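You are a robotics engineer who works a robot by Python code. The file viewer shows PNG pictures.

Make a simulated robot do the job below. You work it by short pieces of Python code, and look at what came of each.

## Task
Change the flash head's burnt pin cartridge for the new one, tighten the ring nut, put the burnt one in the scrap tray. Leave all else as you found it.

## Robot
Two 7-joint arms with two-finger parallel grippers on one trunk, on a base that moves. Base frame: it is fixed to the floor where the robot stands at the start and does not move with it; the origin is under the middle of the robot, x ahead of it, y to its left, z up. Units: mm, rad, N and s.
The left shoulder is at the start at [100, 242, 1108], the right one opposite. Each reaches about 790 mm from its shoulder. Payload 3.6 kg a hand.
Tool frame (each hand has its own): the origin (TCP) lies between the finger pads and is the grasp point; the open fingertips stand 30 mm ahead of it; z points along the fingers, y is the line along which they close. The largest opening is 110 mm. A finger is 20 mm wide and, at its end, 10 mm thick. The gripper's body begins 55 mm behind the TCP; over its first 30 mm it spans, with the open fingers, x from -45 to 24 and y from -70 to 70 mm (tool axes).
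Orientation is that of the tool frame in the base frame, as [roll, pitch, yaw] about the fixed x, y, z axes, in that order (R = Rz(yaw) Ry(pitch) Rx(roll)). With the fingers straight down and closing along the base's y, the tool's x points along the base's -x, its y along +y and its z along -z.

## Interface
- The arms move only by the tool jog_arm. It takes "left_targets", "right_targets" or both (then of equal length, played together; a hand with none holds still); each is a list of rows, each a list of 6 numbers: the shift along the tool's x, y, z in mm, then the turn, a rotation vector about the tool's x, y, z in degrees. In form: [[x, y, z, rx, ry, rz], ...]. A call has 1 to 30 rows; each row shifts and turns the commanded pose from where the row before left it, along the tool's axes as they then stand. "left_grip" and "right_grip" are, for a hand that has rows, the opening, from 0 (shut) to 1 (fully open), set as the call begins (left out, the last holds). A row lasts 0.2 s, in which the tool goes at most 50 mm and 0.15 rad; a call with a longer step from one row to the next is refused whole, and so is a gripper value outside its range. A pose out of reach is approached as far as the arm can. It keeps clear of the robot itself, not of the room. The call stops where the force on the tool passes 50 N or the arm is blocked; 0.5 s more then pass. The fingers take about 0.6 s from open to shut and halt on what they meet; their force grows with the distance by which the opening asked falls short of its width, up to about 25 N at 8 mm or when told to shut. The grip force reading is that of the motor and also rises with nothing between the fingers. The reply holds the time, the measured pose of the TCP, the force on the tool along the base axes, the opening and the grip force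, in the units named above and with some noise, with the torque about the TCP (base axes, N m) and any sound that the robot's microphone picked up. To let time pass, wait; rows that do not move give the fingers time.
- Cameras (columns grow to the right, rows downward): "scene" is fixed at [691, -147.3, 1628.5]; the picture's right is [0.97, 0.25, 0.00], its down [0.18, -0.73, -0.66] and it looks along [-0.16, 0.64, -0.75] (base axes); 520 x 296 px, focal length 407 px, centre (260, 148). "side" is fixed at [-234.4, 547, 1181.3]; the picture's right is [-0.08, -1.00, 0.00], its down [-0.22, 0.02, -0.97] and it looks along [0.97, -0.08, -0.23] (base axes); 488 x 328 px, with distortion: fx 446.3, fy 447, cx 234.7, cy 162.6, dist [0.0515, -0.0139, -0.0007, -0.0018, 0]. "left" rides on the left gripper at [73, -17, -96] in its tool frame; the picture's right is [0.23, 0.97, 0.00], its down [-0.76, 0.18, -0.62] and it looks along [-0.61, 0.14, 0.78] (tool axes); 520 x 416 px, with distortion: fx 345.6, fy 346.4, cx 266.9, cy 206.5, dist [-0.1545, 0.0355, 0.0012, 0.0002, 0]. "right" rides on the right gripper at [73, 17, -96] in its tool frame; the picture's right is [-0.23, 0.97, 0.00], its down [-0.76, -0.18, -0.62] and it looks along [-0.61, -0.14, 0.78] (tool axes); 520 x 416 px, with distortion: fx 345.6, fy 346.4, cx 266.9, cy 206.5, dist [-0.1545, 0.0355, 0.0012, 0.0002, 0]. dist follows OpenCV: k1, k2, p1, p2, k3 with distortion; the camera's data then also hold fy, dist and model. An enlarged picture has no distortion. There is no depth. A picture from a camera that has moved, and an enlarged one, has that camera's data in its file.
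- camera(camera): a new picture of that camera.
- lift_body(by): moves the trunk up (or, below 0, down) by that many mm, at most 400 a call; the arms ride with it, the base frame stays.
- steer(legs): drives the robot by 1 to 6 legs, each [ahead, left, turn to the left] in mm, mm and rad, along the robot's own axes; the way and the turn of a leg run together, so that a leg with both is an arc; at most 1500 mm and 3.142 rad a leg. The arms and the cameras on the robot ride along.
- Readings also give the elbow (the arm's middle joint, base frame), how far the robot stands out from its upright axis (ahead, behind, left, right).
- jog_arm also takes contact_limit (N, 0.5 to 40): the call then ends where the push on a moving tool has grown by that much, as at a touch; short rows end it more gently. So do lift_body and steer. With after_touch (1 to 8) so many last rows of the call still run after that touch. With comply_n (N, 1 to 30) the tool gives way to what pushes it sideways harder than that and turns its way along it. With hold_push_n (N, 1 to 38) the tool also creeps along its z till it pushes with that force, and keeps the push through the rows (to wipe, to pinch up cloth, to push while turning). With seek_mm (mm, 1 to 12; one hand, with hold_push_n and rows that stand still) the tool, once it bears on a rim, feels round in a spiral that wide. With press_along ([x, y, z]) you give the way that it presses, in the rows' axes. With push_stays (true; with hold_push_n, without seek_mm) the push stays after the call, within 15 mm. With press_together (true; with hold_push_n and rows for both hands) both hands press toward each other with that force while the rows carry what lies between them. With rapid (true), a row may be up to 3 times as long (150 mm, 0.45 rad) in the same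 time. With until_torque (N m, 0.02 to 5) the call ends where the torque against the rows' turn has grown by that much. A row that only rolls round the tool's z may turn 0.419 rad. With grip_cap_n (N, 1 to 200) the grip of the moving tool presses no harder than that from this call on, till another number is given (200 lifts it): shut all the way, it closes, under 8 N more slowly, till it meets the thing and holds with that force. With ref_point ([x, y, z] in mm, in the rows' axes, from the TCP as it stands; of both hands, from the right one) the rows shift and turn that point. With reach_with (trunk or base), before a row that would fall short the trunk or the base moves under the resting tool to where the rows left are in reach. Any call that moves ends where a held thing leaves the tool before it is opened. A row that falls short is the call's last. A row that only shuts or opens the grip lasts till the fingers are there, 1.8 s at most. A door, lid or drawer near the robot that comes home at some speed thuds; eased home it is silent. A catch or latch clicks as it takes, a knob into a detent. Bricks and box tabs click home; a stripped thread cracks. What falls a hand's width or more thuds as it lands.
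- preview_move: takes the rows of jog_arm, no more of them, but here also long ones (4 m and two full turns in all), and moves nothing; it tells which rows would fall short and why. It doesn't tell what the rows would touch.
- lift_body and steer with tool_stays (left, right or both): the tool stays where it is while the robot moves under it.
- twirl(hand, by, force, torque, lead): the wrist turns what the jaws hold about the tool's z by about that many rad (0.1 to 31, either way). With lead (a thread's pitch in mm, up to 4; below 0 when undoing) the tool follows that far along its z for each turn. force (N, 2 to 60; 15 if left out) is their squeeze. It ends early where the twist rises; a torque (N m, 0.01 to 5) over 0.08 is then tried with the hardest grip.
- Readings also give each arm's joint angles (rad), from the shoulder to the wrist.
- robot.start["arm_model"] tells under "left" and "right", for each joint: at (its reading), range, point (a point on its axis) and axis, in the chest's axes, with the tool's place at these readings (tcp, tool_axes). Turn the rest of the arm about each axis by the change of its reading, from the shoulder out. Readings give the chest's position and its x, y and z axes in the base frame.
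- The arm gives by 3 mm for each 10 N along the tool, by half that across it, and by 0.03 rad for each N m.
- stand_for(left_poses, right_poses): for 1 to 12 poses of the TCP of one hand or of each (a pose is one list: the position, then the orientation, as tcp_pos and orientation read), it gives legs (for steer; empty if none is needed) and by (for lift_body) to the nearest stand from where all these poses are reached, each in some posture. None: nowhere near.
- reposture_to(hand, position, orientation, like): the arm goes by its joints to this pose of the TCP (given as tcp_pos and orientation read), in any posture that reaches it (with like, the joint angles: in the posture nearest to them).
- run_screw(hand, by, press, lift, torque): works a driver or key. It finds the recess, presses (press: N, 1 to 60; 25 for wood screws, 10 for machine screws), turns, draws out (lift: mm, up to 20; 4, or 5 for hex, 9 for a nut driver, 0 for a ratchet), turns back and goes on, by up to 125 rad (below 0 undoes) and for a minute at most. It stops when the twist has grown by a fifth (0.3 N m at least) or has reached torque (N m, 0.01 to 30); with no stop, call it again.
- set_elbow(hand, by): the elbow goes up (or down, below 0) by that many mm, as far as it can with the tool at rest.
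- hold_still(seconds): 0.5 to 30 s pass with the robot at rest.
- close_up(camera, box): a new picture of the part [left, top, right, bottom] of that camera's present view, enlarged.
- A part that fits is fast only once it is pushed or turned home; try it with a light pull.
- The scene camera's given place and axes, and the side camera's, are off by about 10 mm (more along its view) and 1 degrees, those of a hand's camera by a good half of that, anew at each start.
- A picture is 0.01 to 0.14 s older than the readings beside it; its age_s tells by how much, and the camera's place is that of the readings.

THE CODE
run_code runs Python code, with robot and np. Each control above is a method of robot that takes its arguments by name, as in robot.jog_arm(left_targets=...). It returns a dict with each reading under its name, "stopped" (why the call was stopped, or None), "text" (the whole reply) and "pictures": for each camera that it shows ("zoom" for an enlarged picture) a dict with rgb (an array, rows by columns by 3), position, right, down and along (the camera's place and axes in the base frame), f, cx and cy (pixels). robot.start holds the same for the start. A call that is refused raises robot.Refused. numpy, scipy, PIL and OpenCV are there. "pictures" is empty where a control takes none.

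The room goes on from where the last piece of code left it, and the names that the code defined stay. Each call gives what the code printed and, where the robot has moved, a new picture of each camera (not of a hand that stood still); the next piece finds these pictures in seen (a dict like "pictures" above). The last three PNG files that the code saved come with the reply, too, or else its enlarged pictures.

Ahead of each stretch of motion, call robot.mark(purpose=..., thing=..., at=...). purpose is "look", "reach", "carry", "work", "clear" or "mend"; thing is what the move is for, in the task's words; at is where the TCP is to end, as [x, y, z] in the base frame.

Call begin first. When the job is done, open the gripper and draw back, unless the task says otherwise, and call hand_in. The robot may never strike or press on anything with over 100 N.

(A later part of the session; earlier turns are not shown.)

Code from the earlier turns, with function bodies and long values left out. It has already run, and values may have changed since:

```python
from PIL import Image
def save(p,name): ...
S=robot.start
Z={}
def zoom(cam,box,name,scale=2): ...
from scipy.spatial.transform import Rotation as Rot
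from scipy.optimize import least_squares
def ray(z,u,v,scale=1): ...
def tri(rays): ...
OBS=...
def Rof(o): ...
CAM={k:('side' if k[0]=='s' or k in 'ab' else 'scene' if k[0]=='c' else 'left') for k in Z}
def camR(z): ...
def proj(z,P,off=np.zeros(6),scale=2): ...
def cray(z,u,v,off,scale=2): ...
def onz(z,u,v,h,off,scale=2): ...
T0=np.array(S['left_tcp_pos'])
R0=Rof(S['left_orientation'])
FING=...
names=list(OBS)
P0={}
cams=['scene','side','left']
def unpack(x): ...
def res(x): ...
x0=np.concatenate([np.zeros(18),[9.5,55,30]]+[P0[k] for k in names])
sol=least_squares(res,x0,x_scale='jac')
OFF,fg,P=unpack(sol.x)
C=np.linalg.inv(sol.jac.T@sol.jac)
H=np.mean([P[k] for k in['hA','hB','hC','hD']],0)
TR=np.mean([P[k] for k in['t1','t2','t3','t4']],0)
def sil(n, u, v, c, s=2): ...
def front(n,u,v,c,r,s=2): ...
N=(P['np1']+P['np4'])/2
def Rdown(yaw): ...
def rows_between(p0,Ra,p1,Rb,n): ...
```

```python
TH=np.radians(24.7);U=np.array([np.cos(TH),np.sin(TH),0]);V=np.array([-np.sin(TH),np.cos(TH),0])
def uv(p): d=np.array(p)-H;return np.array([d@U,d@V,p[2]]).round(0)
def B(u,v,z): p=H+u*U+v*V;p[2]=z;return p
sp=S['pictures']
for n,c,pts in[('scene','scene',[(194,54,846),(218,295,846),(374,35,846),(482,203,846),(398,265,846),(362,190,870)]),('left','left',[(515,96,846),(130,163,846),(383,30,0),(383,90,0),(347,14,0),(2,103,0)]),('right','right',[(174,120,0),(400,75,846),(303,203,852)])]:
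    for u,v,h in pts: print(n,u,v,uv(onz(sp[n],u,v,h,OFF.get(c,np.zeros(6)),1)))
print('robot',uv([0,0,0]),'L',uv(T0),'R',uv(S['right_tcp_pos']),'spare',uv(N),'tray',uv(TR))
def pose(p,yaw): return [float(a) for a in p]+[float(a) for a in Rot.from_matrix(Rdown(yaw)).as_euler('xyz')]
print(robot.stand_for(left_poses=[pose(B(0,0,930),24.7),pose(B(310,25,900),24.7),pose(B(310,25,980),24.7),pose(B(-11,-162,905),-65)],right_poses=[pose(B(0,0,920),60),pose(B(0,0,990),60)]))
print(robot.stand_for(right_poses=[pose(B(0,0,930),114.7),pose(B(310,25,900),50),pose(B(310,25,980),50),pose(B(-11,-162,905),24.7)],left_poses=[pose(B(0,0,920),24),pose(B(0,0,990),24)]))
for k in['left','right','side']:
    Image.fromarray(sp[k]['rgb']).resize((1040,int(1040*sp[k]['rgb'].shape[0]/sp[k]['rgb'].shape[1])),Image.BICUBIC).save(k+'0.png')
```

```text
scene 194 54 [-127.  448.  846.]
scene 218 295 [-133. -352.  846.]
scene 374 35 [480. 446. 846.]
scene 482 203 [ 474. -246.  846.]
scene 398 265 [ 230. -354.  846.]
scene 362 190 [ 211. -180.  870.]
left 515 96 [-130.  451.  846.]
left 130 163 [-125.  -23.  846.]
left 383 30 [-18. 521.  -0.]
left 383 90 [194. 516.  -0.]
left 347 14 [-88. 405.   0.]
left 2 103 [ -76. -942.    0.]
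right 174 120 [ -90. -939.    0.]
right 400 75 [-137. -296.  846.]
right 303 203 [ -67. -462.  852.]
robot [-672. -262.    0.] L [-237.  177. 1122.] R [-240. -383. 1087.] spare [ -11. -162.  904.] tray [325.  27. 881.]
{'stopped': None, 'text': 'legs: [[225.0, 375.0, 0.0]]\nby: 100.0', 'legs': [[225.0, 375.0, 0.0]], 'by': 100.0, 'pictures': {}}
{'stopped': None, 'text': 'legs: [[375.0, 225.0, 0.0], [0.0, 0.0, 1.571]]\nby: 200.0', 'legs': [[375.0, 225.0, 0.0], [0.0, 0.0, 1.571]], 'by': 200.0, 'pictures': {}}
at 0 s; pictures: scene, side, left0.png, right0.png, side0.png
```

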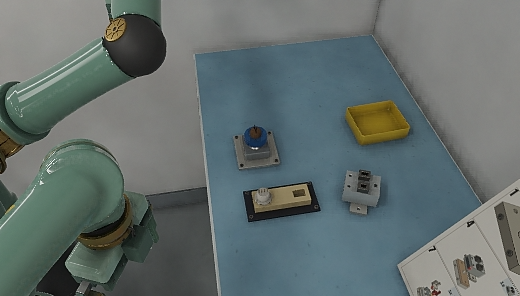

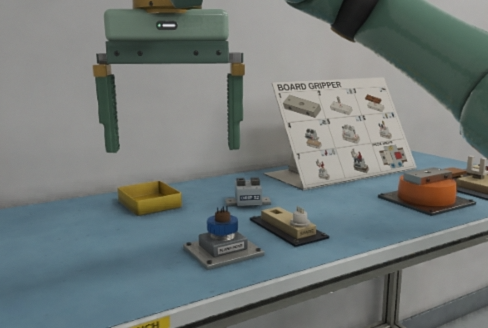

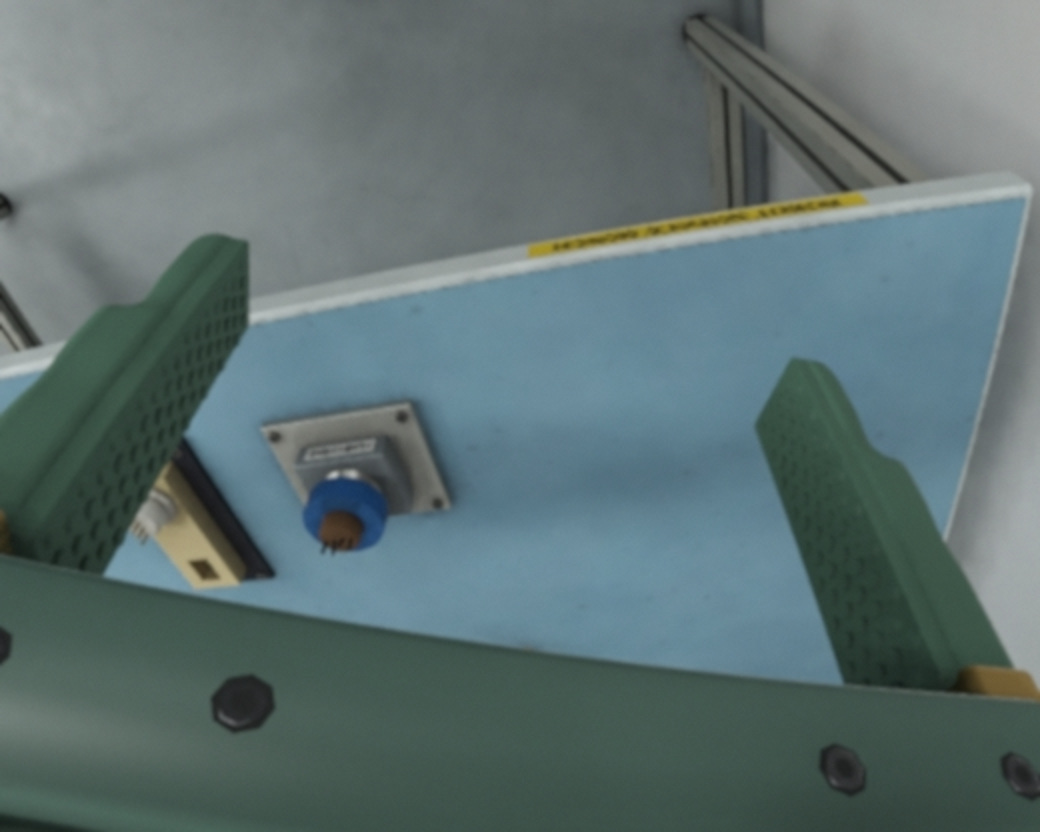

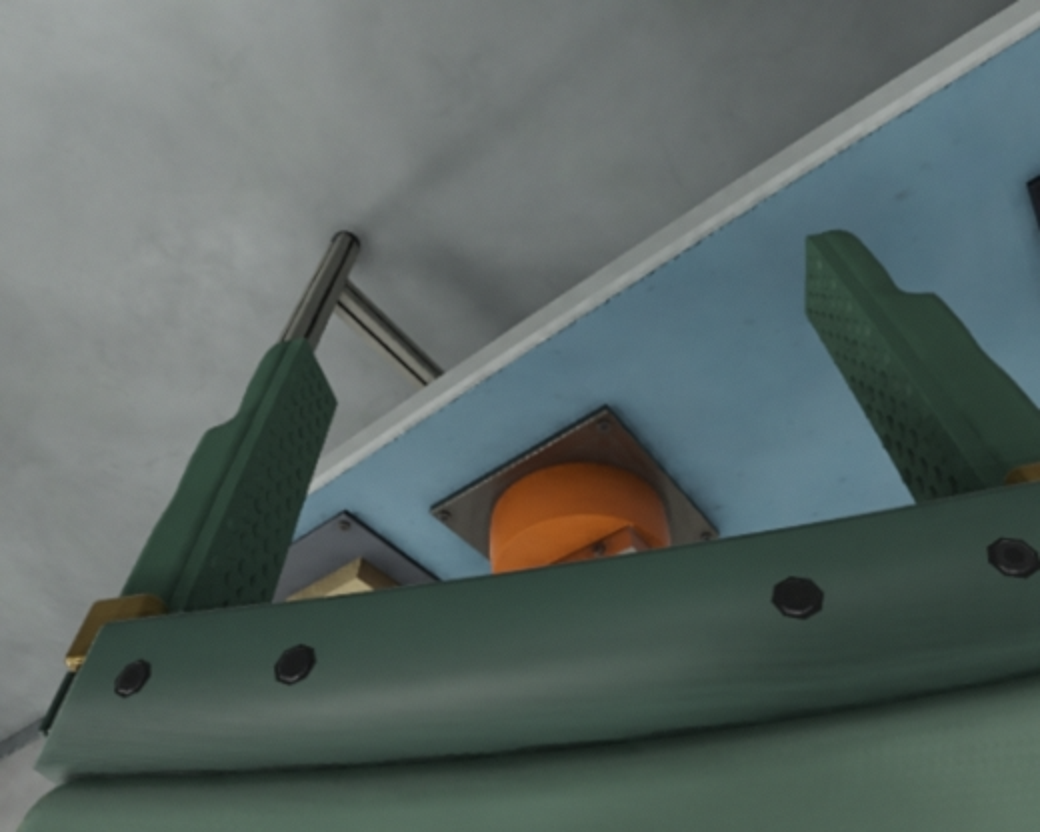

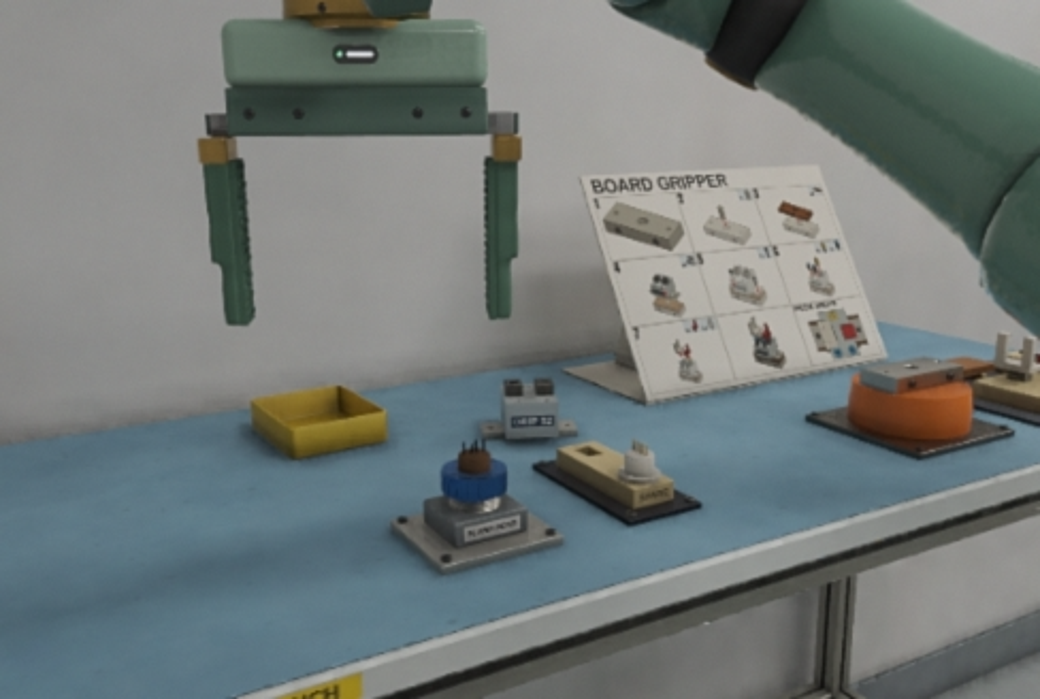

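```python
AM=S['arm_model']
def fk(h,q):
    m=AM[h];R=np.eye(3);t=np.zeros(3);pts=[]
    for i in range(7):
        a=np.array(m['axis'][i]);a/=np.linalg.norm(a);p=np.array(m['point'][i])
        pts.append(R@p+t)
        Ri=Rot.from_rotvec(a*(q[i]-m['at'][i])).as_matrix()
        t=R@(p-Ri@p)+t;R=R@Ri
    return R@np.array(m['tcp'])+t,R@np.array(m['tool_axes']).T,pts
def ik(h,q0,p,R,Cp,CR):
    pc=CR.T@(p-Cp);Rc=CR.T@R;rg=np.array(AM[h]['range'])
    def f(q):
        a,b,_=fk(h,q);return np.concatenate([(a-pc),200*Rot.from_matrix(Rc.T@b).as_rotvec(),2*(q-q0)])
    s=least_squares(f,np.clip(q0,rg[:,0]+.051,rg[:,1]-.051),bounds=(rg[:,0]+.05,rg[:,1]-.05))
    return s.x,np.linalg.norm(s.fun[:6]),Cp+CR@fk(h,s.x)[2][3]
def trial(u0,v0,hd):
    Rz=Rot.from_euler('z',hd,degrees=True).as_matrix();b=B(u0,v0,0)
    Cp=b+Rz@np.array([80,0,1111.6]);CR=Rz@np.array(S['chest axes']).T
    for h,seq in[('right',[(0,0,1000,-90),(0,0,920,-90),(0,0,920,0),(-60,-260,880,-60),(-11,-162,907,0),(0,0,935,-90)]),('left',[(0,0,1000,0),(0,0,935,0),(200,200,1000,0),(320,27,900,0)])]:
        q=np.array(AM[h]['at']);p,R,_=fk(h,q);p=Cp+CR@p;R=CR@R;print(h,'start',uv(p))
        for u,v,z,y in seq:
            p1=B(u,v,z);R1=Rdown(24.7+y);rv=Rot.from_matrix(R.T@R1).as_rotvec()
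            for s in np.linspace(.125,1,8):
                q,e,el=ik(h,q,p+(p1-p)*s,R@Rot.from_rotvec(rv*s).as_matrix(),Cp,CR)
            p,R=p1,R1;print('  ',(u,v,z,y),q.round(2),round(e,1),uv(el))
trial(-480,-170,19.7)
```

```text
right start [ -32. -139. 1087.]
   (0, 0, 1000, -90) [ 2.02 -0.35 -1.57  1.04 -1.93  1.82 -0.83] 30.1 [-116. -309. 1170.]
   (0, 0, 920, -90) [ 1.8  -0.35 -1.57  1.07 -2.13  1.78 -0.79] 28.4 [-109. -310. 1109.]
   (0, 0, 920, 0) [ 1.8  -0.35 -1.57  1.07 -2.13  1.78 -2.36] 28.4 [-109. -310. 1109.]
   (-60, -260, 880, -60) [ 1.6   0.41 -1.48  1.97 -2.41  2.03 -1.31] 0.0 [-120. -543. 1052.]
   (-11, -162, 907, 0) [ 1.78  0.07 -1.59  1.55 -2.18  1.88 -2.35] 0.0 [ -90. -440. 1103.]
   (0, 0, 935, -90) [ 1.84 -0.35 -1.57  1.07 -2.09  1.79 -0.79] 28.4 [-109. -310. 1120.]
left start [-219.  389. 1123.]
   (0, 0, 1000, 0) [ 2.67 -0.35  2.52  1.82  0.46  1.51  1.92] 84.9 [-160.  -48. 1322.]
   (0, 0, 935, 0) [ 2.52 -0.35  2.52  1.86  0.66  1.37  1.84] 86.4 [-129.  -50. 1287.]
   (200, 200, 1000, 0) [2.2  0.09 2.35 0.71 0.16 1.71 2.14] 0.0 [ -65.   85. 1209.]
   (320, 27, 900, 0) [ 1.83 -0.03  2.39  0.19  0.34  1.51  2.68] 57.3 [ -48.   46. 1097.]
at 0 s; pictures: none, as the robot has not moved
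```

```python
QN={'right':np.array([2.0,.35,-1.5,1.5,-1.8,1.9,0]),'left':np.array([2.0,.35,1.5,1.5,1.8,1.9,0])}
def ik(h,q0,p,R,Cp,CR):
    pc=CR.T@(p-Cp);Rc=CR.T@R;rg=np.array(AM[h]['range'])
    def f(q):
        a,b,_=fk(h,q);return np.concatenate([(a-pc),200*Rot.from_matrix(Rc.T@b).as_rotvec(),1*(q-q0),(q-QN[h])*np.array([1,3,2,0,.3,1,0])])
    s=least_squares(f,np.clip(q0,rg[:,0]+.051,rg[:,1]-.051),bounds=(rg[:,0]+.05,rg[:,1]-.05))
    return s.x,np.linalg.norm(s.fun[:6]),Cp+CR@fk(h,s.x)[2][3]
for a in[(-470,-60,24.7),(-450,-20,24.7),(-450,-60,34.7)]:
    print(a);trial(*a)
```

```text
(-470, -60, 24.7)
right start [ -27.   10. 1087.]
   (0, 0, 1000, -90) [ 1.99  0.03 -1.54  1.46 -2.03  1.99 -0.78] 0.0 [ -65. -282. 1169.]
   (0, 0, 920, -90) [ 1.8   0.03 -1.57  1.5  -2.18  1.91 -0.72] 0.0 [ -58. -284. 1109.]
   (0, 0, 920, 0) [ 1.81  0.03 -1.58  1.5  -2.17  1.9  -2.28] 0.0 [ -58. -284. 1112.]
   (-60, -260, 880, -60) [ 1.67  0.92 -1.56  2.23 -2.29  1.88 -1.37] 0.0 [-160. -532. 1081.]
   (-11, -162, 907, 0) [ 1.77  0.55 -1.58  1.95 -2.21  1.9  -2.36] 0.0 [ -90. -440. 1100.]
   (0, 0, 935, -90) [ 1.82  0.03 -1.55  1.5  -2.18  1.95 -0.74] 0.0 [ -58. -283. 1116.]
left start [-259.  519. 1123.]
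   (0, 0, 1000, 0) [ 1.96 -0.35  2.52  0.08 -0.45  2.81  2.23] 144.6 [ -73.   90. 1134.]
   (0, 0, 935, 0) [ 1.82 -0.35  2.52  0.08 -0.34  2.64  2.37] 147.1 [ -72.   90. 1092.]
   (200, 200, 1000, 0) [ 1.93 -0.01  1.51  0.08  0.83  2.22  2.28] 18.0 [ -62.  208. 1152.]
   (320, 27, 900, 0) [ 1.75 -0.31  1.45  0.19  1.27  1.53  2.81] 77.1 [ -66.  113. 1096.]
(-450, -20, 24.7)
right start [  -7.   50. 1087.]
   (0, 0, 1000, -90) [ 1.99  0.17 -1.53  1.67 -2.02  1.98 -0.71] 0.0 [ -45. -285. 1170.]
   (0, 0, 920, -90) [ 1.8   0.17 -1.57  1.71 -2.18  1.91 -0.65] 0.0 [ -39. -287. 1110.]
   (0, 0, 920, 0) [ 1.81  0.17 -1.58  1.71 -2.16  1.9  -2.21] 0.0 [ -39. -287. 1112.]
   (-60, -260, 880, -60) [ 1.66  1.08 -1.56  2.32 -2.28  1.86 -1.44] 0.0 [-180. -523. 1084.]
   (-11, -162, 907, 0) [ 1.77  0.7  -1.57  2.08 -2.21  1.9  -2.37] 0.0 [ -93. -440. 1100.]
   (0, 0, 935, -90) [ 1.82  0.17 -1.54  1.71 -2.18  1.95 -0.67] 0.0 [ -39. -287. 1116.]
left start [-239.  559. 1123.]
   (0, 0, 1000, 0) [ 1.96 -0.35  2.52  0.08 -0.34  2.81  2.26] 161.3 [ -53.  130. 1133.]
   (0, 0, 935, 0) [ 1.81 -0.35  2.52  0.08 -0.24  2.64  2.39] 163.4 [ -52.  130. 1089.]
   (200, 200, 1000, 0) [ 1.94 -0.08  1.52  0.08  0.77  2.3   2.29] 32.4 [ -41.  226. 1152.]
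   (320, 27, 900, 0) [ 1.7  -0.35  0.85  0.19  1.79  1.63  2.86] 70.1 [ -50.  135. 1097.]
(-450, -60, 34.7)
right start [ -26.   86. 1087.]
   (0, 0, 1000, -90) [ 1.99  0.29 -1.53  1.76 -2.03  1.99 -0.57] 0.0 [  -3. -289. 1168.]
   (0, 0, 920, -90) [ 1.8   0.29 -1.57  1.8  -2.18  1.91 -0.51] 0.0 [   3. -290. 1109.]
   (0, 0, 920, 0) [ 1.81  0.29 -1.58  1.8  -2.17  1.9  -2.07] 0.0 [   3. -289. 1112.]
   (-60, -260, 880, -60) [ 1.66  1.23 -1.58  2.46 -2.29  1.84 -1.27] 1.0 [-133. -539. 1089.]
   (-11, -162, 907, 0) [ 1.76  0.83 -1.57  2.21 -2.21  1.9  -2.2 ] 0.0 [ -46. -449. 1100.]
   (0, 0, 935, -90) [ 1.82  0.29 -1.54  1.8  -2.18  1.96 -0.53] 0.0 [   3. -289. 1114.]
left start [-343.  547. 1123.]
   (0, 0, 1000, 0) [ 1.96 -0.35  2.52  0.08 -0.25  2.81  2.11] 164.4 [ -85.  157. 1134.]
   (0, 0, 935, 0) [ 1.81 -0.35  2.52  0.08 -0.07  2.55  2.3 ] 167.1 [ -84.  157. 1088.]
   (200, 200, 1000, 0) [ 1.93 -0.2   1.51  0.08  0.92  2.13  2.36] 1.2 [ -85.  214. 1152.]
   (320, 27, 900, 0) [ 1.6  -0.35 -0.21  0.31  2.81  1.65  2.87] 98.0 [ -89.  134. 1078.]
at 0 s; pictures: none, as the robot has not moved
```

```python
QN['left']=QN['right'].copy()
for a in[(-470,-60,24.7),(-470,-110,24.7)]:
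    print(a);trial(*a)
for p,y in[([400,420,1080],0),([350,380,1100],0),([420,350,1100],0),([450,330,1050],-20)]:
    print(p,robot.preview_move(left_targets=rows_between(T0,R0,p,Rdown(y),8))['text'])
```

```text
(-470, -60, 24.7)
right start [ -27.   10. 1087.]
   (0, 0, 1000, -90) [ 1.99  0.03 -1.54  1.46 -2.03  1.99 -0.78] 0.0 [ -65. -282. 1169.]
   (0, 0, 920, -90) [ 1.8   0.03 -1.57  1.5  -2.18  1.91 -0.72] 0.0 [ -58. -284. 1109.]
   (0, 0, 920, 0) [ 1.81  0.03 -1.58  1.5  -2.17  1.9  -2.28] 0.0 [ -58. -284. 1112.]
   (-60, -260, 880, -60) [ 1.67  0.92 -1.56  2.23 -2.29  1.88 -1.37] 0.0 [-160. -532. 1081.]
   (-11, -162, 907, 0) [ 1.77  0.55 -1.58  1.95 -2.21  1.9  -2.36] 0.0 [ -90. -440. 1100.]
   (0, 0, 935, -90) [ 1.82  0.03 -1.55  1.5  -2.18  1.95 -0.74] 0.0 [ -58. -283. 1116.]
left start [-259.  519. 1123.]
   (0, 0, 1000, 0) [ 1.96 -0.35  2.52  0.08 -0.45  2.81  2.23] 144.6 [ -73.   90. 1134.]
   (0, 0, 935, 0) [ 1.82 -0.35  2.52  0.08 -0.34  2.64  2.37] 147.1 [ -72.   90. 1092.]
   (200, 200, 1000, 0) [ 1.9   0.05 -0.5   0.08  2.81  2.28  2.3 ] 18.0 [ -63.  184. 1166.]
   (320, 27, 900, 0) [ 1.66 -0.2  -0.2   0.19  2.81  1.65  2.88] 77.1 [ -66.  113. 1096.]
(-470, -110, 24.7)
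right start [ -27.  -40. 1087.]
   (0, 0, 1000, -90) [ 2.   -0.14 -1.55  1.27 -2.04  1.99 -0.81] 0.0 [ -73. -280. 1169.]
   (0, 0, 920, -90) [ 1.8  -0.13 -1.57  1.31 -2.18  1.91 -0.74] 0.0 [ -66. -282. 1109.]
   (0, 0, 920, 0) [ 1.81 -0.13 -1.58  1.31 -2.17  1.9  -2.31] 0.0 [ -66. -282. 1111.]
   (-60, -260, 880, -60) [ 1.67  0.75 -1.57  2.19 -2.3   1.89 -1.25] 0.0 [-124. -542. 1077.]
   (-11, -162, 907, 0) [ 1.77  0.39 -1.58  1.85 -2.2   1.9  -2.29] 0.0 [ -72. -445. 1101.]
   (0, 0, 935, -90) [ 1.83 -0.13 -1.55  1.31 -2.18  1.95 -0.76] 0.0 [ -66. -282. 1117.]
left start [-259.  469. 1123.]
   (0, 0, 1000, 0) [ 2.42 -0.35  2.52  1.27  0.22  2.04  1.97] 151.4 [-115.   40. 1262.]
   (0, 0, 935, 0) [ 2.29 -0.35  2.52  1.34  0.41  1.84  1.96] 153.6 [ -97.   40. 1228.]
   (200, 200, 1000, 0) [ 1.62 -0.04  0.47  0.73  1.36  2.81  1.58] 0.2 [ -59.  133. 1080.]
   (320, 27, 900, 0) [ 1.67 -0.13 -0.2   0.19  2.81  1.68  2.8 ] 70.3 [ -61.   85. 1097.]
[400, 420, 1080] every row is in reach
[350, 380, 1100] left hand would fall short: row 8 (row 8: joint 1, 2 at its end (1 is at the shoulder); short by 19.0 mm and 0.0 rad; another posture of the arm reaches the last pose; with reach_with the robot looks for a place from which the rows are in reach)
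[420, 350, 1100] every row is in reach
[450, 330, 1050] every row is in reach
at 0 s; pictures: scene, side
```

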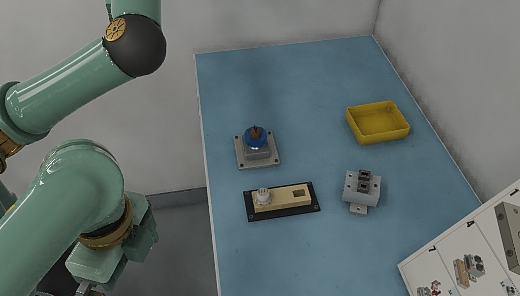

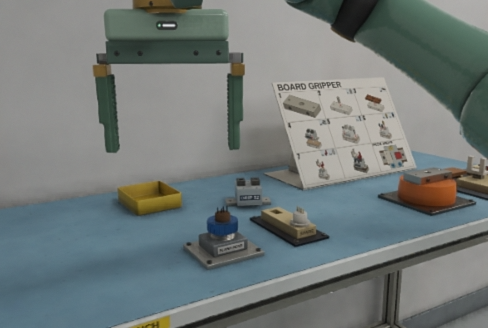

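```python
def stand_uv(r):
    if r.get('legs') is None: return None
    x,y,h=0,5,0
    for a,b,t in r['legs']:
        x+=a*np.cos(h)-b*np.sin(h);y+=a*np.sin(h)+b*np.cos(h);h+=t
    return uv([x,y,0])[:2],round(np.degrees(h)-24.7),r['by']
for u in(200,300,400,450,550,700):
    r=robot.stand_for(left_poses=[pose(B(u,25,900),24.7)]);print(u,r['text'].replace('\n',' '),stand_uv(r))
def trial(u0,v0,hd,seqs,q0s):
    Rz=Rot.from_euler('z',hd,degrees=True).as_matrix();b=B(u0,v0,0)
    Cp=b+Rz@np.array([80,0,1111.6]);CR=Rz@np.array(S['chest axes']).T
    for h in seqs:
        q=np.array(q0s[h]);p,R,_=fk(h,q);p=Cp+CR@p;R=CR@R;print(h,'start',uv(p))
        for u,v,z,y in seqs[h]:
            p1=B(u,v,z);R1=Rdown(24.7+y);rv=Rot.from_matrix(R.T@R1).as_rotvec()
            for s in np.linspace(.125,1,8):
                q,e,el=ik(h,q,p+(p1-p)*s,R@Rot.from_rotvec(rv*s).as_matrix(),Cp,CR)
            p,R=p1,R1;print('  ',(u,v,z,y),q.round(2),round(e,1),uv(el),'robot frame',(Rz.T@(p1-b)).round(0))
seqs={'right':[(0,0,1000,-90),(0,0,920,-90),(0,0,920,0),(60,-265,880,-45),(-11,-162,907,0),(0,0,935,-90)],'left':[(200,200,1080,30),(0,0,1000,30),(0,0,935,30),(220,200,1000,30),(300,35,900,30)]}
q0s={'right':AM['right']['at'],'left':AM['right']['at']}
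trial(-410,-20,12.7,seqs,q0s)
```

```text
200 legs: [[150.0, 150.0, 0.0]] by: 0.0 (array([-471., -184.]), -25, 0.0)
300 legs: [[225.0, 225.0, 0.0]] by: 0.0 (array([-372., -147.]), -25, 0.0)
400 legs: [[375.0, 225.0, 0.0], [0.0, 0.0, -0.262]] by: 100.0 (array([-235., -210.]), -40, 100.0)
450 legs: [[300.0, 375.0, 0.0], [0.0, 0.0, -0.524]] by: 100.0 (array([-241.,  -42.]), -55, 100.0)
550 legs: [[300.0, 375.0, 0.0], [0.0, 0.0, -0.524]] by: 100.0 (array([-241.,  -42.]), -55, 100.0)
700 legs: None by: None None
right start [  38.  -44. 1087.]
   (0, 0, 1000, -90) [ 2.03 -0.09 -1.53  1.58 -1.96  1.93 -0.73] 0.0 [ -59. -283. 1179.] robot frame [ 397.  105. 1000.]
   (0, 0, 920, -90) [ 1.81 -0.09 -1.58  1.62 -2.17  1.9  -0.68] 0.0 [ -50. -285. 1112.] robot frame [397. 105. 920.]
   (0, 0, 920, 0) [ 1.82 -0.09 -1.58  1.62 -2.15  1.89 -2.25] 0.0 [ -50. -285. 1114.] robot frame [397. 105. 920.]
   (60, -265, 880, -45) [ 1.69  0.6  -1.56  1.77 -2.26  1.87 -2.  ] 0.0 [-129. -484. 1080.] robot frame [ 511. -142.  880.]
   (-11, -162, 907, 0) [ 1.77  0.43 -1.57  2.01 -2.22  1.91 -2.38] 0.0 [ -95. -439. 1098.] robot frame [420. -56. 907.]
   (0, 0, 935, -90) [ 1.83 -0.09 -1.55  1.61 -2.16  1.94 -0.7 ] 0.0 [ -51. -285. 1119.] robot frame [397. 105. 935.]
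left start [   9. -181. 1087.]
   (200, 200, 1080, 30) [ 2.17  0.89 -1.62  1.43 -2.23  2.34 -2.71] 0.0 [ -17.  373. 1187.] robot frame [ 551.  342. 1080.]
   (0, 0, 1000, 30) [ 1.98  0.59 -1.48  2.15 -2.01  2.02 -1.51] 0.0 [  32.  286. 1161.] robot frame [ 397.  105. 1000.]
   (0, 0, 935, 30) [ 1.84  0.6  -1.55  2.19 -2.14  1.93 -1.45] 0.0 [  36.  287. 1120.] robot frame [397. 105. 935.]
   (220, 200, 1000, 30) [ 1.97  0.9  -1.57  1.44 -2.22  2.13 -2.6 ] 0.0 [  -8.  373. 1145.] robot frame [ 570.  346. 1000.]
   (300, 35, 900, 30) [ 1.75  0.25 -1.53  0.67 -2.22  1.89 -2.6 ] 0.0 [  50.  180. 1096.] robot frame [683. 201. 900.]
at 0 s; pictures: scene, side
```

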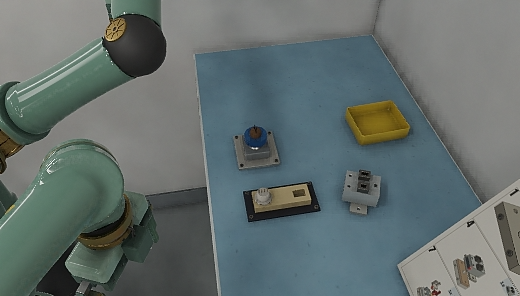

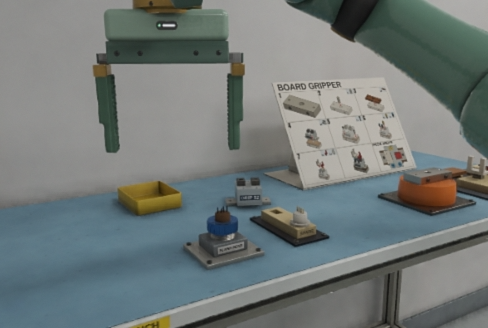

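```python
Cp=np.array(S['chest position']);CR=np.array(S['chest axes']).T
pL=np.array([540,340,1090.]);yL=70
q,e,el=ik('left',np.array([2.15,.85,-1.55,1.4,-2.2,2.3,-1.9]),pL,Rdown(yL),Cp,CR);print(q.round(2),e,el)
def show(r,h=None):
    print('stopped:',r['stopped'],'t',r.get('t'))
    for k in([h] if h else['left','right']):
        R=Rof(r[k+'_orientation']);p=np.array(r[k+'_tcp_pos']);d=p-H
        print(k,p,'uv',round(d@U,1),round(d@V,1),'yaw_b',round(np.degrees(np.arctan2(-R[1,0],-R[0,0]))-24.7,2),'tilt',np.degrees(R[:2,2]).round(2),'F',r[k+'_wrist_force'],'T',r[k+'_ft_torque'],'w',r[k+'_width'],'g',r[k+'_grasp_force'],'q',np.round(r[k+'_joint angles'],2),'el',uv(r[k+'_elbow']))
    ex=[l for l in r['text'].split('\n') if not l.startswith(('left_','right_','t:','chest axes'))]
    print(' | '.join(ex))
robot.mark(purpose='reach',thing='burnt pin cartridge',at=[float(a) for a in pL])
r=robot.reposture_to(hand='left',position=pL.tolist(),orientation=pose(pL,yL)[3:],like=q.tolist());show(r)
```

```text
[ 2.2   0.91 -1.62  1.48 -2.23  2.37 -2.21] 0.019210564866520972 [ 297.33896155  470.57936822 1191.35760991]
Traceback (most recent call last):
  File "code13", line 13, in <module>
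    r=robot.reposture_to(hand='left',position=pL.tolist(),orientation=pose(pL,yL)[3:],like=q.tolist());show(r)
Refused: it found no way there; nothing moved
at 0 s; pictures: scene, side
```

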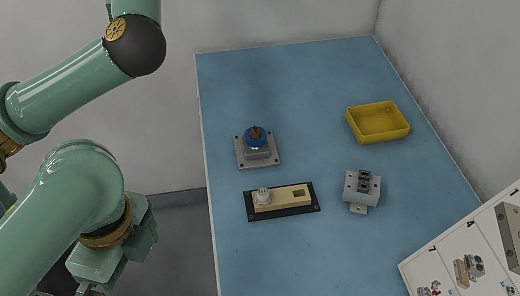

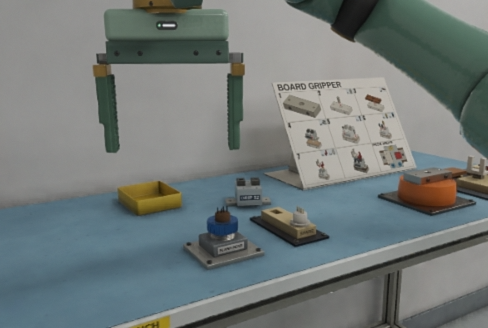

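```python
def ik3(h,p,R,Cp,CR,q0,j3):
    pc=CR.T@(p-Cp);Rc=CR.T@R;rg=np.array(AM[h]['range'])
    def f(q):
        a,b,_=fk(h,q);return np.concatenate([(a-pc),200*Rot.from_matrix(Rc.T@b).as_rotvec(),[100*(q[2]-j3)]])
    s=least_squares(f,np.clip(q0,rg[:,0]+.051,rg[:,1]-.051),bounds=(rg[:,0]+.05,rg[:,1]-.05))
    return s.x,np.linalg.norm(s.fun)
qa=np.array(AM['left']['at'])
for pL in([540,340,1090.],[560,360,1050.],[520,400,1050.],[560,380,1020.]):
  pL=np.array(pL)
  for yL in(70,):
    q=np.array([2.15,.85,-1.55,1.4,-2.2,2.3,-1.9])
    for j3 in(-1.6,-1.2,-.9,-.6,-.3):
        q,e=ik3('left',pL,Rdown(yL),Cp,CR,q,j3)
        ps=np.array([Cp+CR@fk('left',qa+(q-qa)*s)[0] for s in np.linspace(0,1,21)])
        d=(pL-T0)/np.linalg.norm(pL-T0);t=np.clip((ps-T0)@d,0,np.linalg.norm(pL-T0));dev=np.linalg.norm(ps-T0-t[:,None]*d,axis=1)
        print(pL,yL,q.round(2),round(e,1),'dev',dev.max().round(),'minz',ps[:,2].min().round())
```

```text
[ 540.  340. 1090.] 70 [ 2.19  0.91 -1.6   1.48 -2.25  2.39 -2.22] 0.0 dev 423.0 minz 1090.0
[ 540.  340. 1090.] 70 [ 1.93  0.88 -1.2   1.48 -2.77  2.81 -2.54] 0.0 dev 377.0 minz 1090.0
[ 540.  340. 1090.] 70 [ 1.82  0.9  -1.05  1.53 -2.81  2.81 -2.53] 20.4 dev 363.0 minz 1086.0
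[ 540.  340. 1090.] 70 [ 1.71  0.92 -0.9   1.58 -2.81  2.78 -2.49] 41.9 dev 350.0 minz 1082.0
[ 540.  340. 1090.] 70 [ 1.6   0.93 -0.75  1.64 -2.81  2.75 -2.46] 63.3 dev 337.0 minz 1078.0
[ 560.  360. 1050.] 70 [ 2.09  0.92 -1.6   1.42 -2.24  2.27 -2.22] 0.0 dev 441.0 minz 1050.0
[ 560.  360. 1050.] 70 [ 1.84  0.89 -1.2   1.42 -2.67  2.6  -2.46] 0.0 dev 399.0 minz 1050.0
[ 560.  360. 1050.] 70 [ 1.72  0.89 -1.01  1.46 -2.81  2.69 -2.53] 15.3 dev 380.0 minz 1047.0
[ 560.  360. 1050.] 70 [ 1.61  0.91 -0.87  1.51 -2.81  2.66 -2.5 ] 37.1 dev 367.0 minz 1043.0
[ 560.  360. 1050.] 70 [ 1.5   0.92 -0.72  1.57 -2.81  2.63 -2.48] 58.7 dev 353.0 minz 1040.0
[ 520.  400. 1050.] 70 [ 2.12  1.09 -1.6   1.56 -2.27  2.31 -2.28] 0.0 dev 430.0 minz 1050.0
[ 520.  400. 1050.] 70 [ 1.84  1.06 -1.2   1.56 -2.63  2.61 -2.49] 0.0 dev 390.0 minz 1050.0
[ 520.  400. 1050.] 70 [ 1.67  1.05 -0.97  1.59 -2.81  2.75 -2.6 ] 10.7 dev 366.0 minz 1048.0
[ 520.  400. 1050.] 70 [ 1.54  1.07 -0.79  1.64 -2.81  2.72 -2.58] 30.2 dev 351.0 minz 1043.0
[ 520.  400. 1050.] 70 [ 1.39  1.07 -0.62  1.69 -2.81  2.69 -2.56] 49.4 dev 336.0 minz 1039.0
[ 560.  380. 1020.] 70 [ 2.03  0.97 -1.6   1.43 -2.23  2.19 -2.22] 0.0 dev 449.0 minz 1020.0
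[ 560.  380. 1020.] 70 [ 1.77  0.94 -1.2   1.43 -2.6   2.48 -2.41] 0.0 dev 408.0 minz 1020.0
[ 560.  380. 1020.] 70 [ 1.63  0.92 -0.97  1.46 -2.81  2.62 -2.53] 10.1 dev 385.0 minz 1018.0
[ 560.  380. 1020.] 70 [ 1.52  0.94 -0.83  1.51 -2.81  2.6  -2.51] 31.6 dev 371.0 minz 1015.0
[ 560.  380. 1020.] 70 [ 1.4   0.95 -0.67  1.57 -2.81  2.57 -2.49] 52.9 dev 357.0 minz 1011.0
at 0 s; pictures: none, as the robot has not moved
```

```python
import itertools
def pathdev(qa,q):
    ps=np.array([Cp+CR@fk('left',qa+(q-qa)*s)[0] for s in np.linspace(0,1,11)]);pL=ps[-1]
    d=(pL-T0)/np.linalg.norm(pL-T0);t=np.clip((ps-T0)@d,0,np.linalg.norm(pL-T0));dev=np.linalg.norm(ps-T0-t[:,None]*d,axis=1)
    return dev.max(),ps[:,2].min(),ps[:,2].max()
out=[]
for j3 in(-.3,-.6,-.9,-1.2,-1.5):
  for tiltmax in(0,20,35):
    for sg in(1,-1):
        def f(x):
            q=np.array([x[0],x[1],j3,x[2],x[3],x[4],-1.0]);p,R,_=fk('left',q);p=Cp+CR@p;R=CR@R
            tilt=np.degrees(np.arccos(-R[2,2]));dv,mz,_=pathdev(qa,q)
            return [max(0,tilt-tiltmax)*5,max(0,dv-150)*.3,max(0,p[1]-370),max(0,300-p[1]),max(0,1020-p[2]),max(0,p[2]-1130),(p[0]-600)*.03]
        s=least_squares(f,[1.8,.5,.8,-2.2 if sg>0 else -.8,2.2*sg],bounds=([-1.1,-.35,.3,-2.75,-2.75],[2.9,2.5,2.4,2.75,2.75]),max_nfev=60)
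        x=s.x;q=np.array([x[0],x[1],j3,x[2],x[3],x[4],-1.0]);p,R,pt=fk('left',q);p=Cp+CR@p;R=CR@R
        print(j3,tiltmax,q.round(2),p.round(),R[:,2].round(2),np.round(pathdev(qa,q)),(Cp+CR@pt[3]).round())
```

```text
-0.3 0 [ 1.16  1.72 -0.3   2.37 -1.97  2.47 -1.  ] [ 286.  374. 1077.] [-0.   -0.02 -1.  ] [ 260. 1077. 1251.] [  87.  553. 1152.]
-0.3 0 [ 1.64  0.34 -0.3   0.69  1.56 -2.7  -1.  ] [ 672.  373. 1014.] [ 0.06  0.   -1.  ] [ 531. 1014. 1606.] [ 397.  338. 1089.]
-0.3 20 [ 1.54  1.37 -0.3   2.4  -1.58  2.75 -1.  ] [ 204.  299. 1131.] [-0.25 -0.24 -0.94] [ 175. 1123. 1222.] [ 175.  547. 1116.]
-0.3 20 [ 1.07  1.04 -0.3   2.4   2.65 -2.75 -1.  ] [ 411.  298. 1024.] [ 0.34 -0.06 -0.94] [ 451. 1024. 1536.] [ 242.  507. 1019.]
-0.3 35 [ 1.39  1.37 -0.3   2.4  -1.4   2.75 -1.  ] [ 179.  299. 1130.] [-0.52 -0.24 -0.82] [ 160. 1123. 1221.] [ 176.  546. 1105.]
-0.3 35 [ 0.98  0.87 -0.3   2.4   2.15 -2.75 -1.  ] [ 471.  298. 1019.] [ 0.58  0.05 -0.81] [ 446. 1019. 1534.] [262. 477. 977.]
-0.6 0 [ 1.39  1.43 -0.6   2.3  -2.34  2.68 -1.  ] [ 339.  359. 1051.] [ 0.01 -0.02 -1.  ] [ 281. 1051. 1264.] [ 164.  549. 1106.]
-0.6 0 [ 1.53  0.58 -0.6   1.07  2.08 -2.73 -1.  ] [ 639.  375. 1006.] [ 0.09 -0.03 -1.  ] [ 537. 1006. 1624.] [ 366.  401. 1061.]
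-0.6 20 [ 1.8   1.39 -0.6   2.4  -1.56  2.75 -1.  ] [ 202.  299. 1132.] [-0.29 -0.19 -0.94] [ 186. 1123. 1231.] [ 171.  547. 1132.]
-0.6 20 [ 1.44  1.23 -0.6   2.28  2.56 -2.29 -1.  ] [ 413.  298. 1069.] [ 0.3  -0.17 -0.94] [ 488. 1069. 1560.] [ 221.  531. 1088.]
-0.6 35 [ 1.66  1.4  -0.6   2.4  -1.4   2.75 -1.  ] [ 180.  299. 1131.] [-0.54 -0.2  -0.82] [ 173. 1123. 1231.] [ 171.  547. 1122.]
-0.6 35 [ 0.67  2.12 -0.6   2.19  2.75 -0.94 -1.  ] [ 390.  375. 1011.] [ 0.32 -0.49 -0.81] [ 464. 1011. 1543.] [  57.  518. 1252.]
-0.9 0 [ 2.    1.28 -0.9   2.4  -2.01  2.75 -1.  ] [ 283.  295. 1111.] [-0.   -0.03 -1.  ] [ 241. 1111. 1250.] [ 205.  535. 1148.]
-0.9 0 [ 1.49  1.56 -0.9   2.33  2.66 -2.29 -1.  ] [ 345.  373. 1010.] [ 0.01 -0.02 -1.  ] [ 514. 1010. 1568.] [ 131.  554. 1117.]
-0.9 20 [ 2.07  1.4  -0.9   2.4  -1.55  2.75 -1.  ] [ 200.  300. 1133.] [-0.31 -0.15 -0.94] [ 198. 1123. 1238.] [ 166.  546. 1146.]
-0.9 20 [ 1.73  0.73 -0.9   1.13  1.98 -2.15 -1.  ] [ 663.  371. 1073.] [ 0.35 -0.1  -0.93] [ 549. 1073. 1658.] [ 347.  435. 1111.]
-0.9 35 [ 1.93  1.42 -0.9   2.4  -1.4   2.75 -1.  ] [ 180.  300. 1132.] [-0.55 -0.17 -0.82] [ 185. 1123. 1240.] [ 166.  548. 1135.]
-0.9 35 [ 1.75  0.57 -0.9   1.21  1.55 -1.96 -1.  ] [ 713.  300. 1111.] [ 0.6   0.06 -0.8 ] [ 543. 1111. 1657.] [ 375.  391. 1112.]
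-1.2 0 [ 2.42  1.31 -1.2   2.4  -1.85  2.75 -1.  ] [ 250.  299. 1136.] [-0.01 -0.   -1.  ] [ 237. 1123. 1249.] [ 179.  537. 1178.]
-1.2 0 [ 1.77  1.26 -1.2   1.96  2.63 -2.41 -1.  ] [ 444.  373. 1019.] [-0.   -0.02 -1.  ] [ 555. 1019. 1621.] [ 220.  532. 1115.]
-1.2 20 [ 2.47  1.65 -1.2   2.4  -1.55  2.75 -1.  ] [ 182.  324. 1134.] [-0.17 -0.3  -0.94] [ 206. 1123. 1236.] [  93.  556. 1117.]
-1.2 20 [ 1.83  0.65 -1.2   1.    2.07 -1.88 -1.  ] [ 691.  310. 1041.] [ 0.31 -0.21 -0.93] [ 582. 1041. 1678.] [ 364.  409. 1127.]
-1.2 35 [ 2.57  1.96 -1.2   2.4  -1.38  2.75 -1.  ] [ 132.  333. 1132.] [-0.13 -0.56 -0.82] [ 182. 1123. 1223.] [  25.  542. 1051.]
-1.2 35 [ 1.94  0.71 -1.2   1.1   2.01 -1.67 -1.  ] [ 702.  300. 1127.] [ 0.53 -0.27 -0.8 ] [ 567. 1123. 1681.] [ 350.  424. 1154.]
-1.5 0 [ 2.72  1.38 -1.5   2.4  -1.83  2.75 -1.  ] [ 241.  312. 1138.] [-0.01 -0.   -1.  ] [ 247. 1123. 1250.] [ 151.  543. 1180.]
-1.5 0 [ 2.11  1.62 -1.5   2.38  2.7  -2.3  -1.  ] [ 325.  373. 1008.] [ 0.   -0.02 -1.  ] [ 572. 1008. 1569.] [ 113.  556. 1114.]
-1.5 20 [ 2.75  1.6  -1.5   2.4  -1.54  2.75 -1.  ] [ 183.  318. 1136.] [-0.22 -0.27 -0.94] [ 217. 1123. 1241.] [ 109.  555. 1125.]
-1.5 20 [ 2.02  1.5  -1.5   2.33  2.3  -1.67 -1.  ] [ 400.  306. 1009.] [ 0.24 -0.28 -0.93] [ 558. 1009. 1565.] [ 148.  552. 1121.]
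-1.5 35 [ 2.84  1.87 -1.5   2.4  -1.36  2.75 -1.  ] [ 142.  327. 1133.] [-0.22 -0.53 -0.82] [ 196. 1123. 1229.] [  66.  550. 1054.]
-1.5 35 [ 1.97  1.88 -1.5   2.31  2.35 -1.42 -1.  ] [ 373.  371. 1009.] [ 0.4  -0.44 -0.8 ] [ 541. 1009. 1560.] [  31.  548. 1098.]
at 0 s; pictures: none, as the robot has not moved
```

```python
def path_rows(p0,Ra,wps,step=40,ang=7.5,n=None):
    rows=[];p=np.array(p0,float);R=Ra
    for i,(p1,R1) in enumerate(wps):
        k=max(1,int(np.ceil(np.linalg.norm(np.array(p1)-p)/step)),int(np.ceil(np.degrees(Rot.from_matrix(R.T@R1).magnitude())/ang))) if n is None else n[i]
        rows+=rows_between(p,R,p1,R1,k);p=np.array(p1,float);R=R1
    return rows
TR0=np.array(S['right_tcp_pos']);RR0=Rof(S['right_orientation'])
def tiltR(yaw,fw): return Rot.from_euler('y',-fw,degrees=True).as_matrix()@Rdown(yaw)
for via,tl in[([640,400,1020],0),([670,330,1020],0),([680,400,1060],20),([740,340,1060],25),([600,450,1000],0)]:
    L=path_rows(T0,R0,[(via,tiltR(30,tl)),([420,120,1000],Rdown(70))],n=[14,14])
    Rr=path_rows(TR0,RR0,[([443,-250,1087],RR0)],n=[8])+[[0]*6]*20
    print(via,tl,robot.preview_move(left_targets=L,right_targets=Rr)['text'])
```

```text
[640, 400, 1020] 0 left hand would fall short: row 21, 22, 23, 24, 25, 26, 27, 28 (row 21: joint 2, 3, 7 at its end (1 is at the shoulder); short by 18.0 mm and 0.035 rad; the last pose is in reach with the trunk moved by -100.0 mm; with reach_with the robot looks for a place from which the rows are in reach)
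[670, 330, 1020] 0 left hand would fall short: row 20, 21, 22, 23, 24, 25, 26, 27, 28 (row 20: joint 2, 3, 7 at its end (1 is at the shoulder); short by 17.0 mm and 0.035 rad; the last pose is in reach with the trunk moved by -100.0 mm; with reach_with the robot looks for a place from which the rows are in reach)
[680, 400, 1060] 20 left hand would fall short: row 21, 22, 23, 24, 25, 26, 27, 28 (row 21: joint 2, 3 at its end (1 is at the shoulder); short by 29.0 mm and 0.052 rad; the last pose is in reach with the trunk moved by -100.0 mm; with reach_with the robot looks for a place from which the rows are in reach)
[740, 340, 1060] 25 left hand would fall short: row 20, 21, 22, 23, 24, 25, 26, 27, 28 (row 20: joint 2, 6 at its end (1 is at the shoulder); short by 29.0 mm and 0.052 rad; the last pose is in reach with the trunk moved by -100.0 mm; with reach_with the robot looks for a place from which the rows are in reach)
[600, 450, 1000] 0 left hand would fall short: row 21, 22, 23, 24, 25, 26, 27, 28 (row 21: joint 2, 3 at its end (1 is at the shoulder); short by 5.0 mm and 0.0 rad; the last pose is in reach with the trunk moved by -100.0 mm; with reach_with the robot looks for a place from which the rows are in reach)
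at 0 s; pictures: scene, side
```

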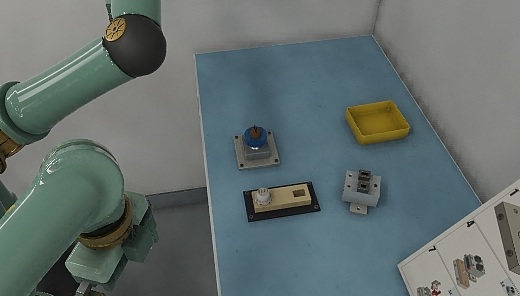

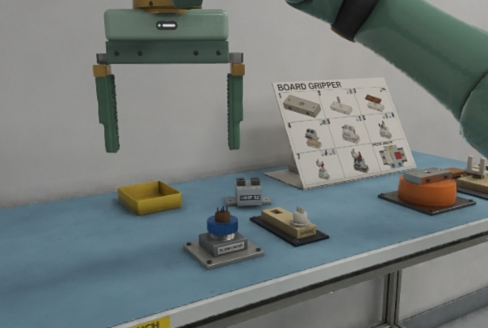

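```python
def tcpw(q):
    p,R,pt=fk('left',q);return Cp+CR@p,CR@R,Cp+CR@pt[3]
def seg(qa,qb,n=9):
    ps=np.array([tcpw(qa+(qb-qa)*s)[0] for s in np.linspace(0,1,n)]);a,b=ps[0],ps[-1]
    d=(b-a)/np.linalg.norm(b-a);t=np.clip((ps-a)@d,0,np.linalg.norm(b-a))
    return np.linalg.norm(ps-a-t[:,None]*d,axis=1).max(),min(a[2],b[2])-ps[:,2].min(),np.linalg.norm(np.diff(ps,axis=0),axis=1).sum(),ps
qf,e=ik3('left',np.array([560,350,1050.]),Rdown(85),Cp,CR,np.array([2.15,.85,-1.55,1.4,-2.2,2.3,-1.9]),-1.5);print(qf.round(2),e)
rg=np.array(AM['left']['range'])
best=[]
for init in([1.6,.6,-.2,1.0,-1,2.5,-.9],[1.4,1.2,-.3,2.2,-1.5,2.6,-.9],[1.3,.5,0,1.3,-.5,2.6,-.5]):
    def f(q):
        a=seg(qa,q);b=seg(q,qf);p,R,el=tcpw(q)
        return np.concatenate([np.diff(a[3],axis=0).ravel(),np.diff(b[3],axis=0).ravel(),[3*max(0,1030-min(a[3][:,2].min(),b[3][:,2].min())),2*max(0,a[1]-30),2*max(0,b[1]-30),50*R[0,2],50*R[1,2]],15*(q-(qa+qf)/2)])
    s=least_squares(f,init,bounds=(rg[:,0]+.1,rg[:,1]-.1),max_nfev=40);q=s.x;p,R,el=tcpw(q)
    print(round(s.cost),q.round(2),p.round(),R[:,2].round(2),el.round(),np.round(seg(qa,q)[:3]),np.round(seg(q,qf)[:3]));best.append(q)
```

```text
[ 2.03  0.9  -1.5   1.43 -2.32  2.33 -1.97] 2.768491046096413e-13
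19543 [ 0.36  0.94  0.57  1.46 -1.17  2.76 -0.9 ] [ 303.  482. 1130.] [-0.36 -0.85  0.39] [146. 503. 940.] [100.   3. 327.] [ 94.  11. 399.]
19543 [ 0.36  0.94  0.57  1.46 -1.17  2.76 -0.9 ] [ 303.  482. 1130.] [-0.36 -0.85  0.39] [146. 503. 940.] [100.   3. 327.] [ 94.  11. 399.]
19543 [ 0.36  0.94  0.57  1.46 -1.17  2.76 -0.9 ] [ 303.  482. 1130.] [-0.36 -0.85  0.39] [146. 503. 940.] [100.   3. 327.] [ 94.  11. 399.]
at 0 s; pictures: none, as the robot has not moved
```

```python
done=None
for p,y,j3 in[([560,350,1050],85,-1.5),([600,350,1030],70,-1.2),([640,350,1020],70,-1.1),([600,370,1020],110,-1.1),([520,340,1020],110,-1.1),([660,340,1010],100,-.9),([480,300,1020],100,-1.1),([450,290,1060],100,-1.3)]:
    p=np.array(p,float);q,e=ik3('left',p,Rdown(y),Cp,CR,qf,j3)
    if e>2: print(p,'model no',round(e,1));continue
    robot.mark(purpose='reach',thing='burnt pin cartridge',at=p.tolist())
    try:
        r=robot.reposture_to(hand='left',position=p.tolist(),orientation=pose(p,y)[3:],like=q.tolist());show(r);done=p;break
    except robot.Refused as ex: print(p,q.round(2),ex)
```

```text
stopped: None t 6.1
left [ 560.8  350.8 1051.2] uv -16.2 -177.7 yaw_b 60.36 tilt [-0.11 -0.16] F [0.1, 0.0, -0.3] T [0.03, 0.01, -0.03] w 110.1 g 0.0 q [ 2.04  0.91 -1.52  1.43 -2.3   2.31 -1.96] el [-193.   39. 1162.]
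right [ 443.9   70.6 1087. ] uv -239.5 -383.5 yaw_b -24.67 tilt [-0.06 -0.03] F [0.5, -0.9, 0.3] T [-0.02, -0.02, 0.01] w 110.2 g 0.1 q [ 2.28 -0.01 -1.61  1.41 -1.72  1.96 -2.37] el [-415. -608. 1254.]
trunk travel left (down, up): [-225.0, 538.0] | robot x, y, heading: [0.2, 4.8, -0.003] | stands out: [631.0, 270.0, 535.0, 295.0] | chest position: [79.9, -0.6, 1112.2]
at 6 s; pictures: scene, left, side
```

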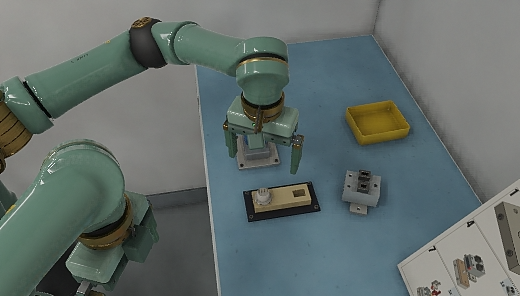

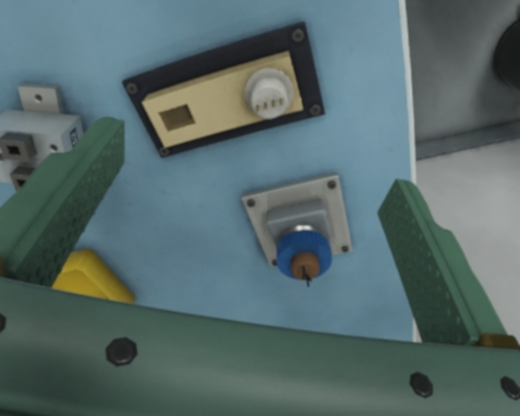

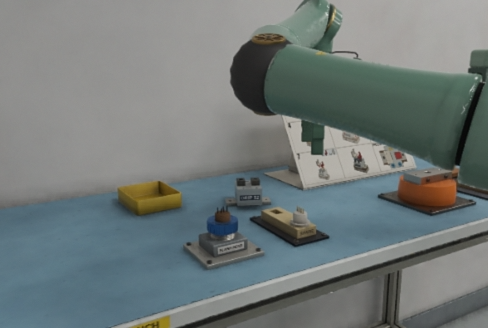

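```python
POSE={}
def zoom(cam,box,name,scale=2):
    rr=robot.close_up(camera=cam,box=box);z=rr['pictures']['zoom']; Z[name]=z;CAM[name]=cam
    im=Image.fromarray(np.asarray(z['rgb']).astype(np.uint8))
    im=im.resize((im.width*scale,im.height*scale),Image.BICUBIC); im.save(name+'.png')
    return z
zoom('left',[230,168,375,290],'l5')
zoom('left',[115,10,335,170],'l6')
zoom('left',[225,55,315,130],'l7')
```

```text
at 6 s; pictures: l5.png, l6.png, l7.png
```

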